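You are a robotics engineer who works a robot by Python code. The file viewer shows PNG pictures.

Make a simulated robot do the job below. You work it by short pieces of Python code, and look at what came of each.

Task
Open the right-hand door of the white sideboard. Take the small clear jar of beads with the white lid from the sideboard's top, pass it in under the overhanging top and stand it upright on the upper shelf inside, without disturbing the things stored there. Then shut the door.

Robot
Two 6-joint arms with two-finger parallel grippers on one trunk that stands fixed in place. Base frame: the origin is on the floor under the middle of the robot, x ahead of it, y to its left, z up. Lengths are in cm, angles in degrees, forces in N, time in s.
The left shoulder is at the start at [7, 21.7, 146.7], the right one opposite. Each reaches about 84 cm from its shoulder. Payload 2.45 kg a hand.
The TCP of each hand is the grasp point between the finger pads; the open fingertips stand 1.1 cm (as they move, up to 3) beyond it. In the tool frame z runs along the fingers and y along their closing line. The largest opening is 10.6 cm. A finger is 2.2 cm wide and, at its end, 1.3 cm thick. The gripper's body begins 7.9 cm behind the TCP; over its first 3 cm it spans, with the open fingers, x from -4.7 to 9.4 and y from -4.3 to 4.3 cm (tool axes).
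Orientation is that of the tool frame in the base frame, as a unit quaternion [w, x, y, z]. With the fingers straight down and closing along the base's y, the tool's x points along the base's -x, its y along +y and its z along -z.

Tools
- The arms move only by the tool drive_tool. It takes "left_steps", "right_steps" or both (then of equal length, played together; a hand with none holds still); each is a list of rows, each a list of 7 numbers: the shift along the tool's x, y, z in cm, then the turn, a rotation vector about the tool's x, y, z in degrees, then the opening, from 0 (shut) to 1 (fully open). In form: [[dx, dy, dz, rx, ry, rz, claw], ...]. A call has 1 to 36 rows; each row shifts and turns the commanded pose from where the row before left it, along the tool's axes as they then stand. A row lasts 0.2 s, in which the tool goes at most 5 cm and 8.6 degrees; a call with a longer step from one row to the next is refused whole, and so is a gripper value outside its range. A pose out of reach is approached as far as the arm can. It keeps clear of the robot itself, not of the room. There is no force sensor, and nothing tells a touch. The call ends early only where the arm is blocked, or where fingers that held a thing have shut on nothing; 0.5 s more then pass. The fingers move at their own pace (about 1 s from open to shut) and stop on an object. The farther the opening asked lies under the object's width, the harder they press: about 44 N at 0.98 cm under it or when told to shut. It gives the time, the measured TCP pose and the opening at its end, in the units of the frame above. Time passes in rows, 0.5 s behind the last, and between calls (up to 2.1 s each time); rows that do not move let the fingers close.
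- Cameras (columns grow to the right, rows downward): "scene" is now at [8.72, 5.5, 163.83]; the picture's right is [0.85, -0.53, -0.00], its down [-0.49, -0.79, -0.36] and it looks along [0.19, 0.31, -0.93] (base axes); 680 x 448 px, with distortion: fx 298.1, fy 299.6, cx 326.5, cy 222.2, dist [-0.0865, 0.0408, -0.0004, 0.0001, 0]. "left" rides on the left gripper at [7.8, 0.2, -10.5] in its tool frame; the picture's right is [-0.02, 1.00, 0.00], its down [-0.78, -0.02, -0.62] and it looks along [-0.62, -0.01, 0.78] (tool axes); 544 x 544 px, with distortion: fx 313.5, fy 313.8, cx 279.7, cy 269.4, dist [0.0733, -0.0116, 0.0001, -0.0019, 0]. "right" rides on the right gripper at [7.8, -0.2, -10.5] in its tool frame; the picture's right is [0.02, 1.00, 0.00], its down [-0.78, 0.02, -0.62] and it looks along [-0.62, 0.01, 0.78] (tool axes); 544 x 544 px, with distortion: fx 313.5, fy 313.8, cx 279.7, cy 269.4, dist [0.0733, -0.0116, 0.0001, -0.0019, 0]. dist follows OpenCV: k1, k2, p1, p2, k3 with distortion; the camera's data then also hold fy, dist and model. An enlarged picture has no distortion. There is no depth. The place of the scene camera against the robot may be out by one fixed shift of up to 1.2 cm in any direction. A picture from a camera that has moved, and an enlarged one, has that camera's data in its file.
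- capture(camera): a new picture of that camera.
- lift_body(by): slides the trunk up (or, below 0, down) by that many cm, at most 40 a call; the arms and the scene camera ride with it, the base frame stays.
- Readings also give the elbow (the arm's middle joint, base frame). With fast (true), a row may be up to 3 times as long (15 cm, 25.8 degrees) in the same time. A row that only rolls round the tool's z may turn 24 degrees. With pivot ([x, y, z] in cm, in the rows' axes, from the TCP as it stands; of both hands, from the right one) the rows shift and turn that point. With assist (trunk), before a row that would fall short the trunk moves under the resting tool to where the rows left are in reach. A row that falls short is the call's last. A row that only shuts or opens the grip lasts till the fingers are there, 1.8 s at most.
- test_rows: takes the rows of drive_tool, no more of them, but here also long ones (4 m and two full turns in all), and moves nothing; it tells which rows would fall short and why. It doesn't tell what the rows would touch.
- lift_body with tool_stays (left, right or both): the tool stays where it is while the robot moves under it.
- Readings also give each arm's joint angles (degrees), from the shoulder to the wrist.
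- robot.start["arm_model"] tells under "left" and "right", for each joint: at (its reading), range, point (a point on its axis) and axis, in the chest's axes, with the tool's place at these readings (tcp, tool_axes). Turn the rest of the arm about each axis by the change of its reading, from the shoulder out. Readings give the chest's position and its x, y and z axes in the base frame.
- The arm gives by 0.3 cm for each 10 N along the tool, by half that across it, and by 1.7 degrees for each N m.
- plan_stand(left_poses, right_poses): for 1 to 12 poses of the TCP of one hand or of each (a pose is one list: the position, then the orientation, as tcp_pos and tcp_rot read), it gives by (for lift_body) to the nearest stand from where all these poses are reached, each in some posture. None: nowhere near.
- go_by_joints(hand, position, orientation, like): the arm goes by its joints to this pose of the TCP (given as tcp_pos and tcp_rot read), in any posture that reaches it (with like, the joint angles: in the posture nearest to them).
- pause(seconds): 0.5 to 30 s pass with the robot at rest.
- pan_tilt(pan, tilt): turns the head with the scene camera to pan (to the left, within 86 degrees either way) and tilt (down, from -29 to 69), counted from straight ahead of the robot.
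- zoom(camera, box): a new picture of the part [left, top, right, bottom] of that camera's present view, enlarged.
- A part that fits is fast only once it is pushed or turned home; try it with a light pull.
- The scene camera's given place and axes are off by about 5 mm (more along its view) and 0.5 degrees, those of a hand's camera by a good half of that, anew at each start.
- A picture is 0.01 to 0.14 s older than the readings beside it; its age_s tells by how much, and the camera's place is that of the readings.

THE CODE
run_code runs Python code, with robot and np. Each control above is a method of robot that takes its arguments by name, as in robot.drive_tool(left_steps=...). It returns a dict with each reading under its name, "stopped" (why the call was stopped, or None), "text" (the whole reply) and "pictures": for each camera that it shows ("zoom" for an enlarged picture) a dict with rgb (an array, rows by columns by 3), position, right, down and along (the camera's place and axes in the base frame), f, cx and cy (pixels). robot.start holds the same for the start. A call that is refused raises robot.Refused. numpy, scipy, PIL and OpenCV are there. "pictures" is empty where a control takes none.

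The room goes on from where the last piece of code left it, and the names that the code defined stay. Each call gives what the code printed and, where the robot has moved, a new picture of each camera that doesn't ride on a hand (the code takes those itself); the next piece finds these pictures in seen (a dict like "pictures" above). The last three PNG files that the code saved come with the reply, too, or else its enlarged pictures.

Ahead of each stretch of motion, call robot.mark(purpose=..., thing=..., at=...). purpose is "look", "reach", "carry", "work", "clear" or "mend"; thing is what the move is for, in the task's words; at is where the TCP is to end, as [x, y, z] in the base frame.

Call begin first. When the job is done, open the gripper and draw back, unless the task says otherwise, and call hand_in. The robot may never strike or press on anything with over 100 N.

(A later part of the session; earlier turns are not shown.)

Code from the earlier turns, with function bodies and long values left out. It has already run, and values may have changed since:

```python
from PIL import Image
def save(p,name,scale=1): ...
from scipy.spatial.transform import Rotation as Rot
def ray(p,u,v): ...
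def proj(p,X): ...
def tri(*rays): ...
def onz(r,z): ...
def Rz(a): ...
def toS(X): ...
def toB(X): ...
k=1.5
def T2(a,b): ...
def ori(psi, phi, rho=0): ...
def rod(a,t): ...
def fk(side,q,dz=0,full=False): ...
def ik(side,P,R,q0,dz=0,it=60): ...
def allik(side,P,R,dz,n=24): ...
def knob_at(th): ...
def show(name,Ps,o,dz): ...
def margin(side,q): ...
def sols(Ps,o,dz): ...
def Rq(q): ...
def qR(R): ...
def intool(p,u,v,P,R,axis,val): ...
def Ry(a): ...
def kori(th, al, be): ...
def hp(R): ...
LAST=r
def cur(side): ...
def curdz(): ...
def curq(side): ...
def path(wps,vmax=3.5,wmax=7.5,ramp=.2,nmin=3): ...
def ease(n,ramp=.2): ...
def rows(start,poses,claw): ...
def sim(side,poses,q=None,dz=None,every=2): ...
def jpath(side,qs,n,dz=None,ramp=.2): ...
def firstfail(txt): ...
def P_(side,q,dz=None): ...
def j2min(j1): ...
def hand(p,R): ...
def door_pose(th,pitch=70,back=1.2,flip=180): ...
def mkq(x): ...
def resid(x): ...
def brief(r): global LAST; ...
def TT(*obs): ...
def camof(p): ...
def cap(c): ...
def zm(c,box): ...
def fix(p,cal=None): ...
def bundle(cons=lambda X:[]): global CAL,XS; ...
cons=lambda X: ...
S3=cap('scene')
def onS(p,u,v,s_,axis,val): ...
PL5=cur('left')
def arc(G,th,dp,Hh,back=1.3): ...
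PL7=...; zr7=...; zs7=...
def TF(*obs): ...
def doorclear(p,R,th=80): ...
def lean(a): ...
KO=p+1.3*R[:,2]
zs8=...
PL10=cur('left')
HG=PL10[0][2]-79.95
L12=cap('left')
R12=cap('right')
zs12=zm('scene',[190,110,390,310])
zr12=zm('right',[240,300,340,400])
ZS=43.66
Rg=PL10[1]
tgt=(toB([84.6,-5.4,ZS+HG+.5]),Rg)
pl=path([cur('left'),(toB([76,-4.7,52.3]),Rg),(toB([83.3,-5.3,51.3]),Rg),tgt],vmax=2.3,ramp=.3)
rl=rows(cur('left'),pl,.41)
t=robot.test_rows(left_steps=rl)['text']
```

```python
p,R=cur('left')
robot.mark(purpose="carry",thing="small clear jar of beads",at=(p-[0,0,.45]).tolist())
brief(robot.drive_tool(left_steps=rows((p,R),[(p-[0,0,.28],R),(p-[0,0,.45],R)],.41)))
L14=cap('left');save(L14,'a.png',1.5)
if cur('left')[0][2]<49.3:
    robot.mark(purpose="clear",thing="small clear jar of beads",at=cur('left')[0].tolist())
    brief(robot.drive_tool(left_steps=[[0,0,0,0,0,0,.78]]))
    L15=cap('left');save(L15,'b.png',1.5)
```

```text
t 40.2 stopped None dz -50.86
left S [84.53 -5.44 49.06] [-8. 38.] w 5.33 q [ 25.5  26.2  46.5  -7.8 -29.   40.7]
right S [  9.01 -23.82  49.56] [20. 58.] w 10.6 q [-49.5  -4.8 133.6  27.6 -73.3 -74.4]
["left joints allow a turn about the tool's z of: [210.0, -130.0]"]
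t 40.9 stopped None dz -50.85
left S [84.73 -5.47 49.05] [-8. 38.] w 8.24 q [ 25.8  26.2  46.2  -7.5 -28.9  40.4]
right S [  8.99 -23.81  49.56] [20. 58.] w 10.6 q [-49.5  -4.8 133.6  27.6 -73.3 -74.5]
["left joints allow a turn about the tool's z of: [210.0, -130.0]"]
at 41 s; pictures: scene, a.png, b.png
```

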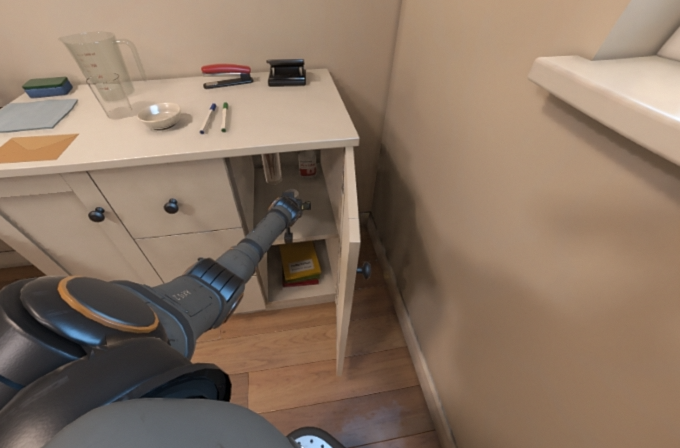

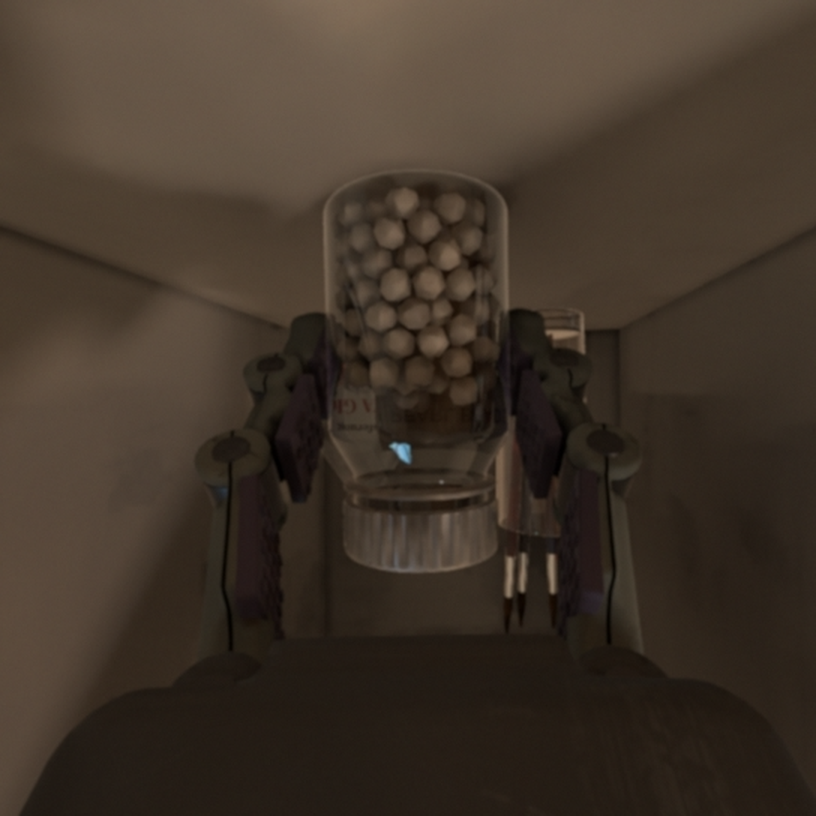

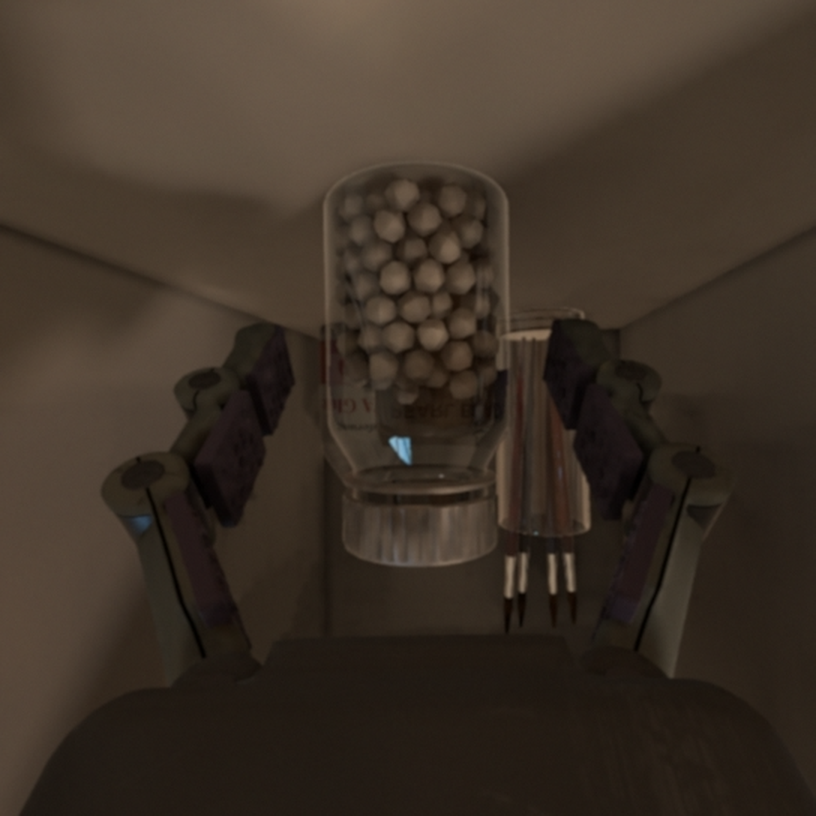

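```python
p,R=cur('left')
pl=path([(p,R),(toB([77,-4.4,51.5]),R),(toB([63,-3.5,54.5]),R)],vmax=3,ramp=.25)
rl=rows((p,R),pl,np.interp(np.arange(len(pl)),[5,len(pl)-1],[.78,.65]))
robot.mark(purpose="clear",thing="small clear jar of beads",at=pl[-1][0].tolist())
brief(robot.drive_tool(left_steps=rl))
L16=cap('left');zs16=zm('scene',[190,110,390,310]);save(L16,'a.png',1.5);save(zs16,'b.png',1.5)
print('knob pred',proj(fix(zs16),KO)*1.5)
```

```text
t 43.6 stopped None dz -50.96
left S [62.76 -3.38 54.3 ] [-8. 38.] w 6.88 q [-19.4  29.4 112.2 -15.9 -58.   60.9]
right S [  8.98 -23.82  49.57] [20. 58.] w 10.6 q [-49.4  -4.8 133.5  27.6 -73.4 -74.4]
["left joints allow a turn about the tool's z of: [230.0, -110.0]"]
knob pred [[763.44 541.32]]
at 44 s; pictures: scene, a.png, b.png
```

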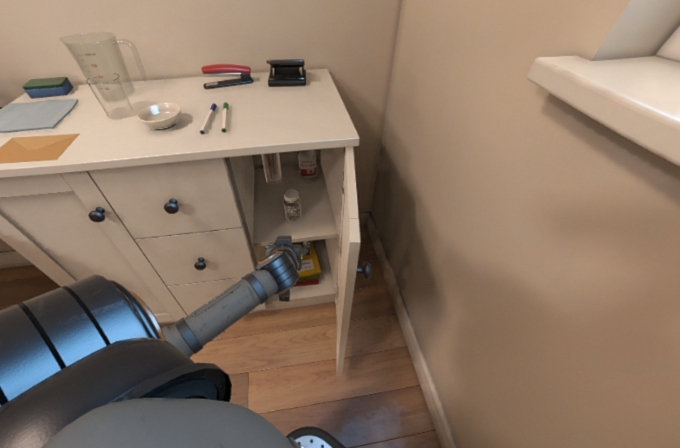

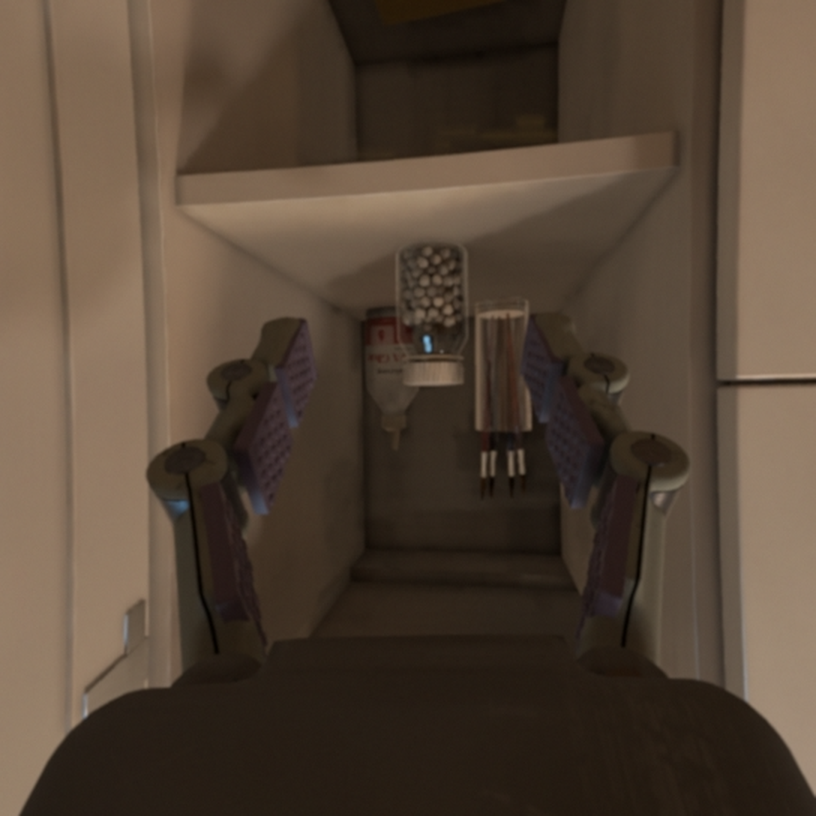

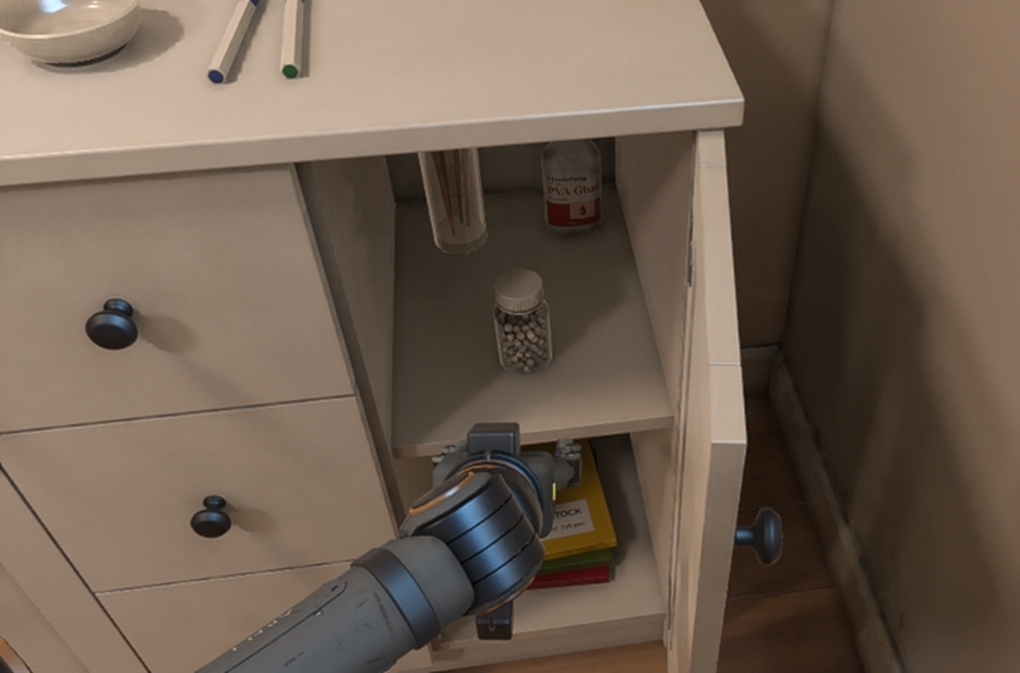

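```python
print('knob now',onS(zs16,767,535,k,2,65.93),TF((zs16,767,535,k),(zs8,621,499,k)),toS(KO))
robot.mark(purpose="reach",thing="knob of the right-hand door",at=(cur('left')[0]+[0,0,33]).tolist())
brief(robot.lift_body(by=33))
GK=(toB([45.3,-18.5,67.1]),PL7[1])
wps=[cur('left'),(toB([58,-15,87.5]),ori(28,58,180)),(toB([51.5,-21,82]),lean(5)@ori(64,73,180)),(toB([46,-20,72]),lean(5)@ori(79,72,180)),GK]
pl=path(wps,vmax=3.2,wmax=7.5,ramp=.22);sim('left',pl)
print([doorclear(*x) for x in pl]);print([np.round(x[1].T@(KO-x[0]),1) for x in pl[-7:]])
rl=rows(cur('left'),pl,.65);print(robot.test_rows(left_steps=rl)['text'])
```

```text
knob now [ 45.42 -18.25  65.93] (array([ 45.18, -18.14,  66.3 ]), [0.01, 0.01]) [ 45.09 -17.96  65.81]
t 48.0 stopped None dz -17.97
left S [62.72 -3.42 87.25] [-8. 38.] w 6.88 q [-19.4  29.3 112.2 -16.  -58.1  60.8]
right S [  8.99 -23.66  82.53] [20. 58.] w 10.6 q [-49.4  -4.6 133.7  27.7 -73.5 -74.3]
0 tcp [62.6 -3.7 87.3] [-7. 38.] q [-19.  28. 113. -17. -59.  60.] dq 2 elb [ 26.  24. 103.] wr [ 45.  -2. 101.] 
2 tcp [62.  -5.9 87.4] [-2. 41.] q [-13.  19. 111. -20. -66.  57.] dq 5 elb [ 24.  20. 101.] wr [ 45.  -5. 102.] 
4 tcp [ 60.8 -10.   87.5] [ 9. 48.] q [ -2.   5. 105. -29. -78.  56.] dq 7 elb [23. 11. 99.] wr [ 46. -12. 104.] 
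6 tcp [ 58.9 -13.9  87.5] [22. 55.] q [  9.  -3.  97. -35. -90.  63.] dq 6 elb [ 24.   4. 100.] wr [ 47. -19. 105.] 
8 tcp [ 56.5 -16.4  87.2] [36. 62.] q [ 16.  -6.  89. -34. -99.  75.] dq 6 elb [ 26.   0. 101.] wr [ 48. -22. 107.] 
10 tcp [ 54.1 -18.7  85.5] [53. 69.] q [  20.   -7.   82.  -28. -104.   89.] dq 8 elb [ 27.  -1. 102.] wr [ 49. -25. 106.] 
12 tcp [ 51.8 -20.7  82.6] [76. 74.] q [  24.   -7.   72.  -20. -105.  106.] dq 8 elb [ 28.  -2. 103.] wr [ 50. -26. 104.] 
14 tcp [ 48.7 -21.2  77.7] [96. 74.] q [  24.   -8.   64.  -16. -101.  120.] dq 6 elb [ 28.  -3. 103.] wr [ 49. -27.  99.] 
16 tcp [ 46.1 -20.1  72.2] [95. 72.] q [ 22.  -9.  56. -18. -93. 129.] dq 4 elb [ 27.  -3. 102.] wr [ 46. -27.  93.] 
18 tcp [ 45.4 -18.9  68.4] [84. 70.] q [ 22. -10.  48. -23. -85. 135.] dq 4 elb [ 26.  -3. 102.] wr [ 44. -26.  89.] 
20 tcp [ 45.3 -18.5  67.1] [80. 70.] q [ 22. -10.  45. -25. -82. 137.] dq 1 elb [ 26.  -3. 103.] wr [ 43. -26.  88.] 
[None, None, None, None, None, None, None, None, None, None, None, None, None, np.float64(3.9), np.float64(2.2), np.float64(2.4), np.float64(2.1), np.float64(1.6), np.float64(1.2), np.float64(0.8), np.float64(0.7)]
[array([ 1.1,  3.1, 12.4]), array([0.4, 1.7, 9.6]), array([0.1, 0.8, 6.8]), array([0. , 0.5, 4.4]), array([-0. ,  0.4,  2.7]), array([-0. ,  0.3,  1.7]), array([-0. ,  0.3,  1.4])]
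every row is in reach
at 48 s; pictures: scene
```

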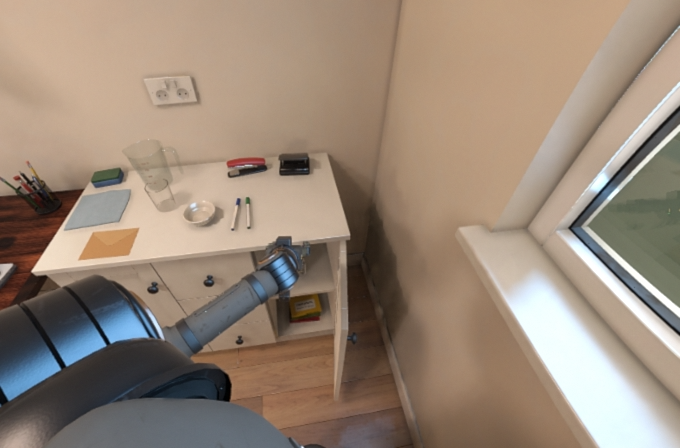

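```python
GK=(toB([45.2,-18.7,67.1]),PL7[1]);wps[-1]=GK
pl=path(wps,vmax=3.2,wmax=7.5,ramp=.22);rl=rows(cur('left'),pl,.65)
t=robot.test_rows(left_steps=rl)['text'];print(t)
if firstfail(t) is None:
    robot.mark(purpose="reach",thing="knob of the right-hand door",at=GK[0].tolist())
    brief(robot.drive_tool(left_steps=rl))
    PL17=cur('left');zl17=zm('left',[170,130,390,350]);save(zl17,'a.png',1.5);save(zm('right',[130,110,410,390]),'b.png',1.5)
```

```text
every row is in reach
t 53.3 stopped None dz -17.85
left S [ 45.4  -18.7   67.33] [80. 70.] w 6.88 q [ 22.8  -9.4  44.2 -24.4 -81.7 136.3]
right S [  8.87 -23.78  82.57] [19. 58.] w 10.6 q [-49.6  -4.9 133.9  27.5 -73.5 -74.4]
["left joints allow a turn about the tool's z of: [300.0, -30.0]"]
at 53 s; pictures: scene, a.png, b.png
```

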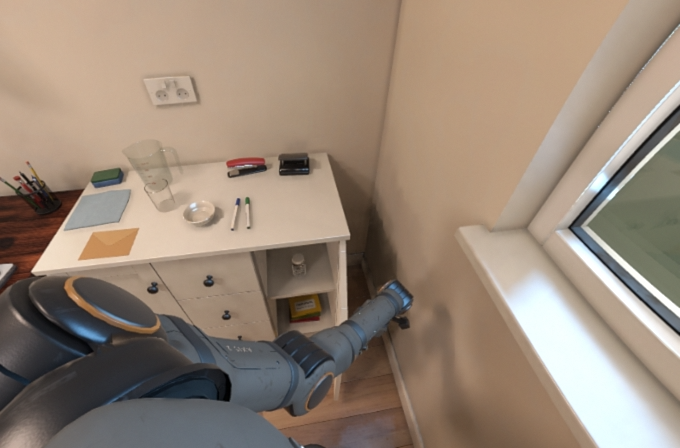

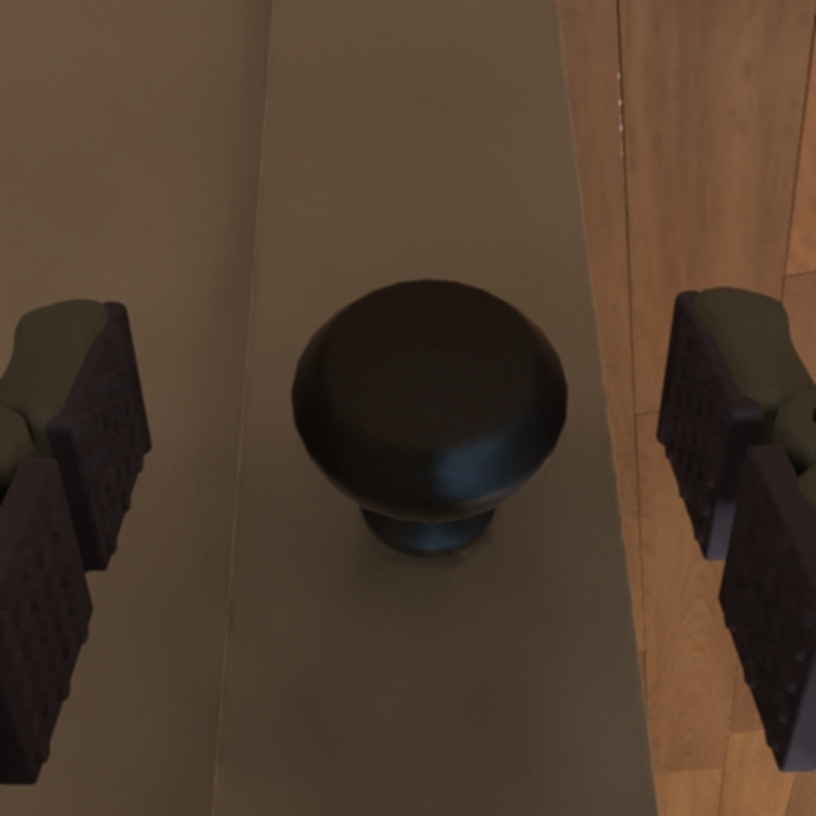

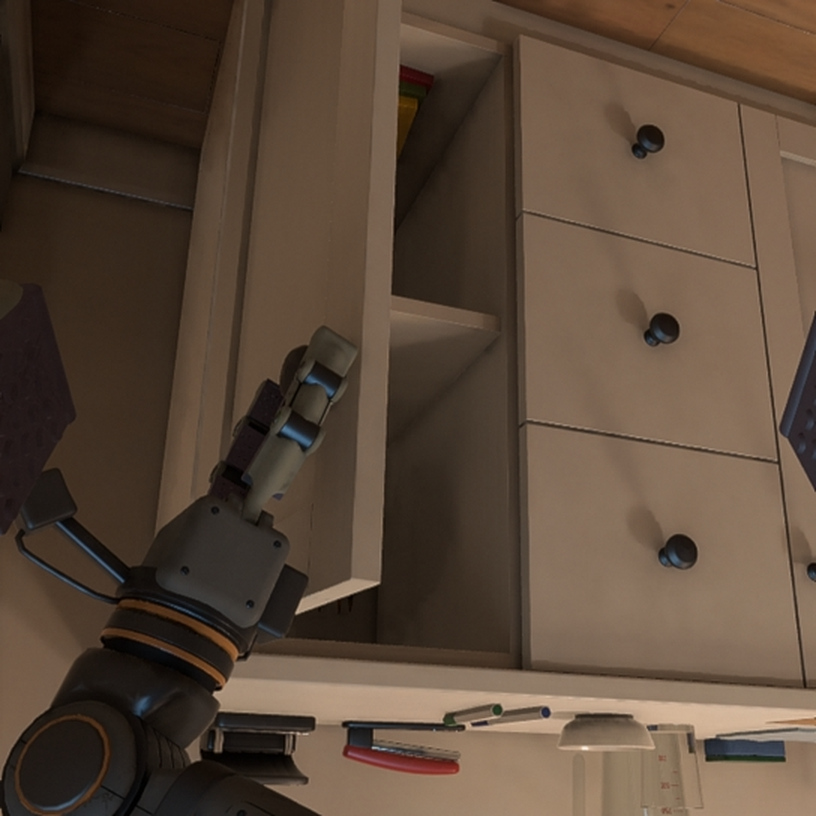

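```python
p,R=cur('left')
robot.mark(purpose="reach",thing="knob of the right-hand door",at=(p+.3*R[:,1]).tolist())
brief(robot.drive_tool(left_steps=[[0,.3,0,0,0,0,.52],[0,0,0,0,0,0,.2]]))
G1=(p+.3*R[:,1],R);zl18=zm('left',[170,130,390,350])
H=np.array([72.05,-20.7])
ka=toS(G1[0]+1.3*R[:,2]);kb=toS(PL5[0]+1.3*PL5[1][:,2])+[.05,.05,0]
an=lambda x:np.degrees(np.arctan2(*(x[:2]-H)[::-1]))
dth=an(kb)-an(ka);end=arc(G1,dth,-7,H);corr=toB(kb)-(end[0]+1.3*end[1][:,2]);corr[2]=0;print(dth,toS(corr))
ps=[]
for e in ease(22,.3):
    a=arc(G1,dth*e,-7*min(1,e/.75),H);ps.append((a[0]+corr*e,a[1]))
rl=rows(G1,ps,.2);t=robot.test_rows(left_steps=rl)['text'];print(t)
if firstfail(t) is None and 3<LAST['left_gripper_width']<3.6:
    robot.mark(purpose="work",thing="right-hand door",at=ps[-1][0].tolist())
    brief(robot.drive_tool(left_steps=rl));CMD=ps[-1];print('aim',toS(CMD[0]),hp(CMD[1]))
    zl19=zm('left',[170,130,390,350]);zs19=zm('scene',[235,205,365,305]);zr19=zm('right',[170,230,370,430])
    save(zl19,'a.png',1.5);save(zs19,'b.png',1.5);save(zr19,'c.png',1.5)
```

```text
t 54.5 stopped None dz -17.85
left S [ 45.07 -18.64  67.17] [80. 70.] w 3.37 q [ 22.   -9.6  45.1 -24.7 -81.8 136.4]
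right S [  8.85 -23.79  82.57] [19. 58.] w 10.6 q [-49.6  -4.9 133.9  27.5 -73.6 -74.4]
["left joints allow a turn about the tool's z of: [300.0, -30.0]"]
-80.0238207809522 [ 0.01 -0.11  0.  ]
every row is in reach
t 59.3 stopped None dz -17.90
left S [69.17  6.14 67.24] [-1. 63.] w 3.37 q [  2.8  29.5  56.5  14.7 -40.6  38.9]
right S [  9.07 -23.77  82.53] [20. 58.] w 10.6 q [-49.5  -4.8 133.8  27.6 -73.5 -74.3]
["left joints allow a turn about the tool's z of: [210.0, -130.0]"]
aim [69.26  6.08 67.27] [-0. 63.]
at 59 s; pictures: scene, a.png, b.png, c.png
```

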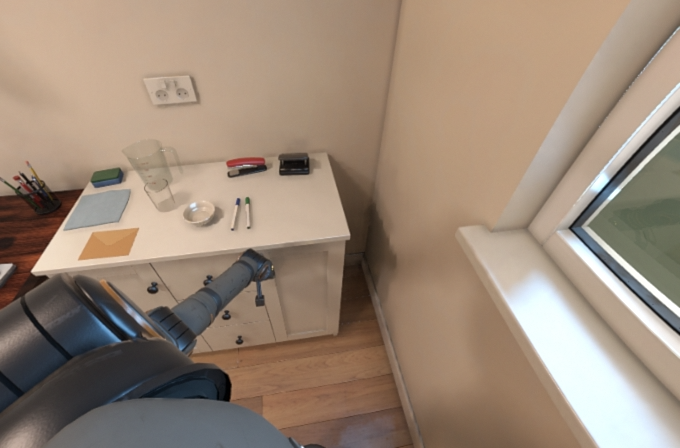

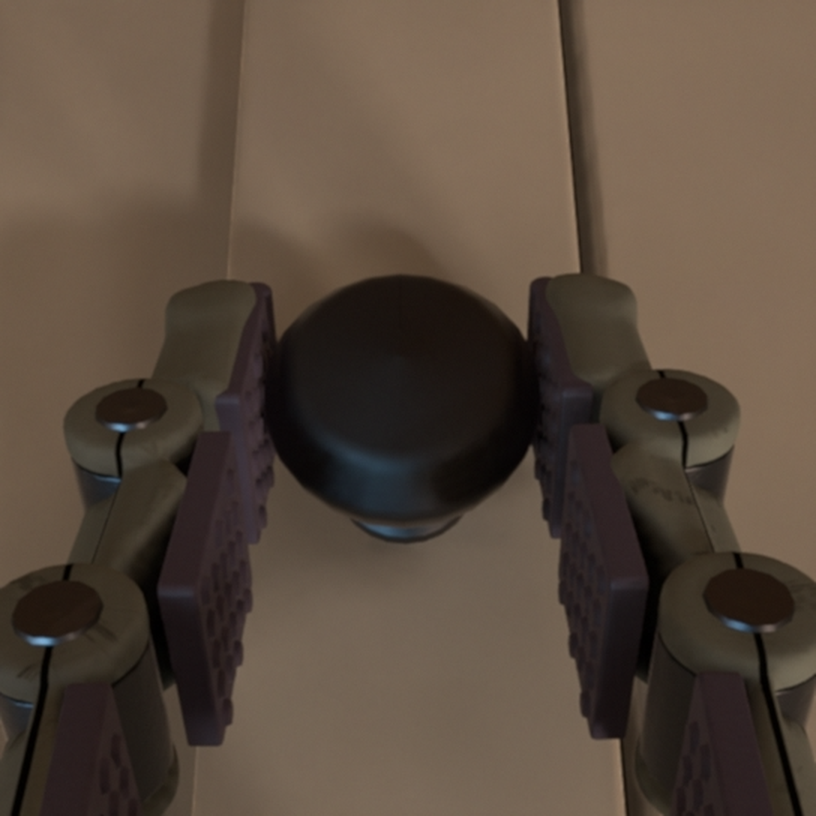

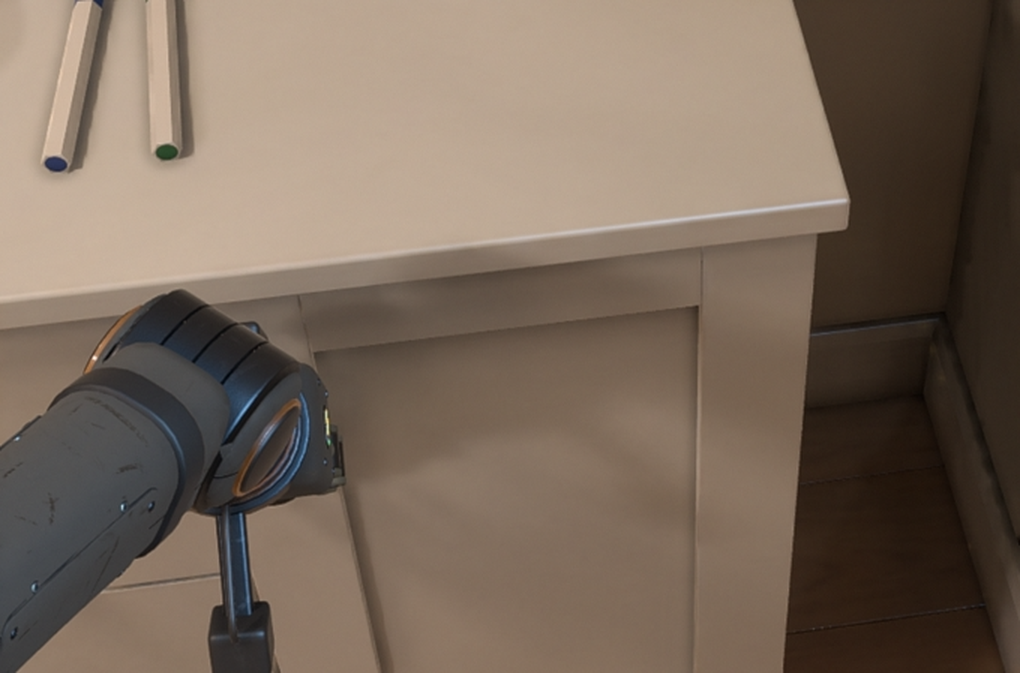

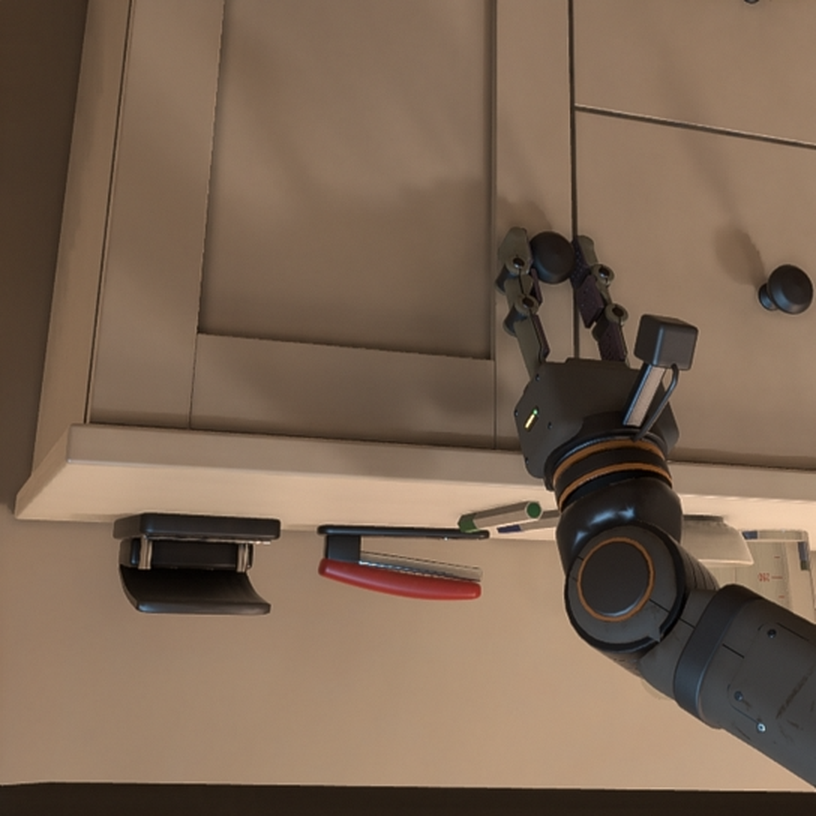

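```python
p,R=cur('left')
pl=path([(p,R),(toB([57,6.5,78]),R)],vmax=2.8,ramp=.3)
rl=[[0,0,0,0,0,0,.65]]+rows((p,R),pl,np.linspace(.65,1,len(pl)))
t=robot.test_rows(left_steps=rl)['text'];print(t)
robot.mark(purpose="clear",thing="knob of the right-hand door",at=pl[-1][0].tolist())
brief(robot.drive_tool(left_steps=rl))
L20=cap('left');zs20=zm('scene',[235,205,365,305]);S20=cap('scene')
save(L20,'a.png',1.5);save(zs20,'b.png',1.5)
Image.fromarray(np.vstack([S3['rgb'][120:360,:400],S20['rgb'][120:360,:400]]).astype('uint8')).resize((800,960),Image.LANCZOS).save('c.png')
print('knob as at start',proj(fix(L20),toB(XS['knob']))*1.5)
```

```text
every row is in reach
t 62.4 stopped None dz -18.02
left S [57.04  6.48 77.93] [ 1. 63.] w 10.6 q [-30.5  45.  107.9  12.8 -60.6  69.2]
right S [  9.07 -23.72  82.54] [20. 58.] w 10.6 q [-49.3  -4.8 133.7  27.5 -73.6 -74.3]
["left joints allow a turn about the tool's z of: [240.0, -100.0]"]
knob as at start [[410.54 306.34]]
at 62 s; pictures: scene, a.png, b.png, c.png
```

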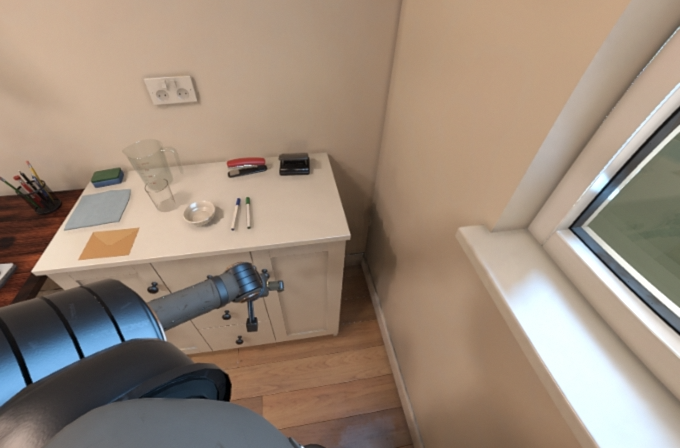

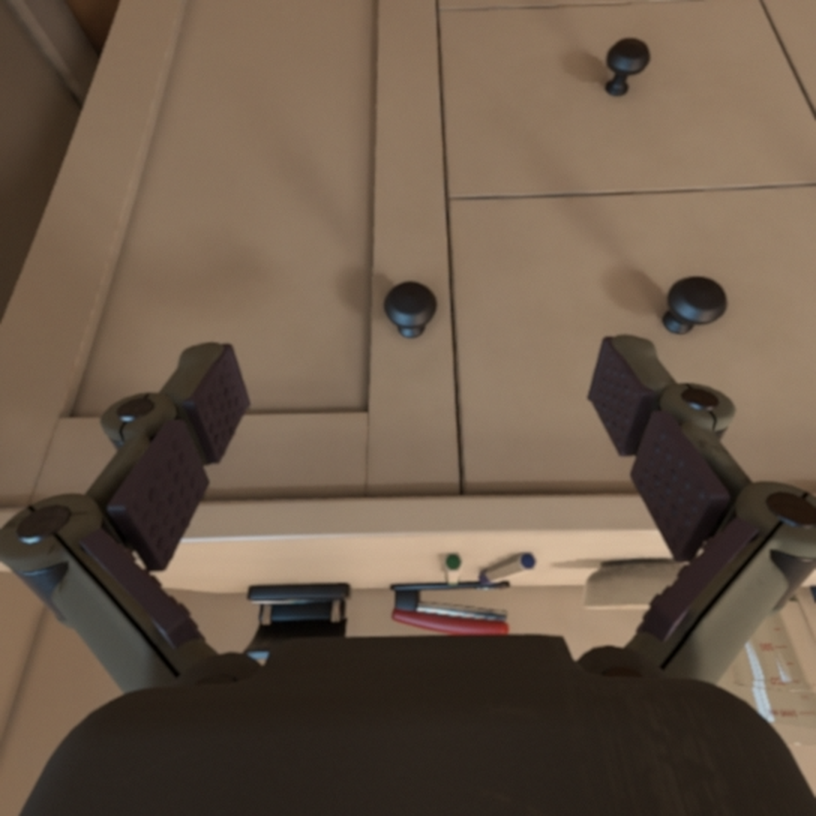

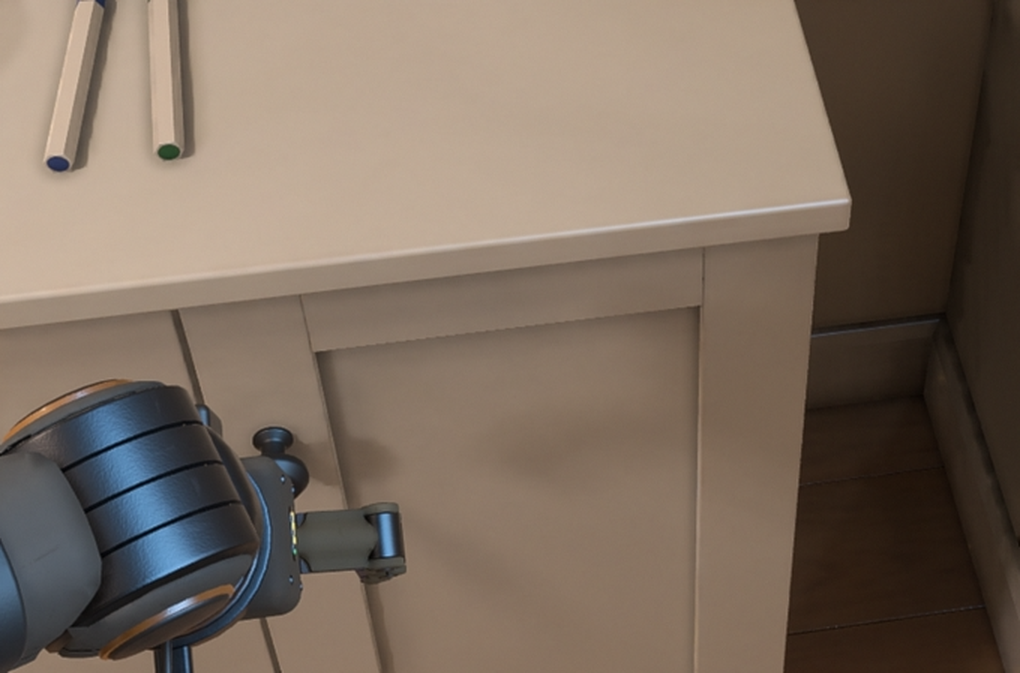

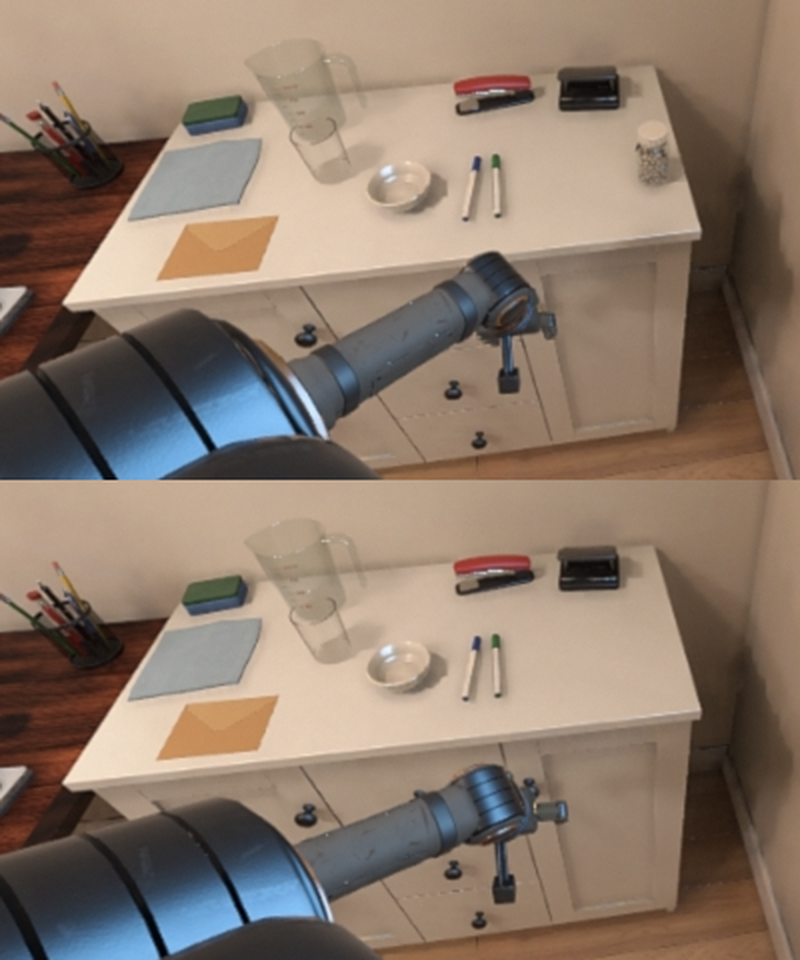

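Request:
hand_in()

```text
Handed in.
```

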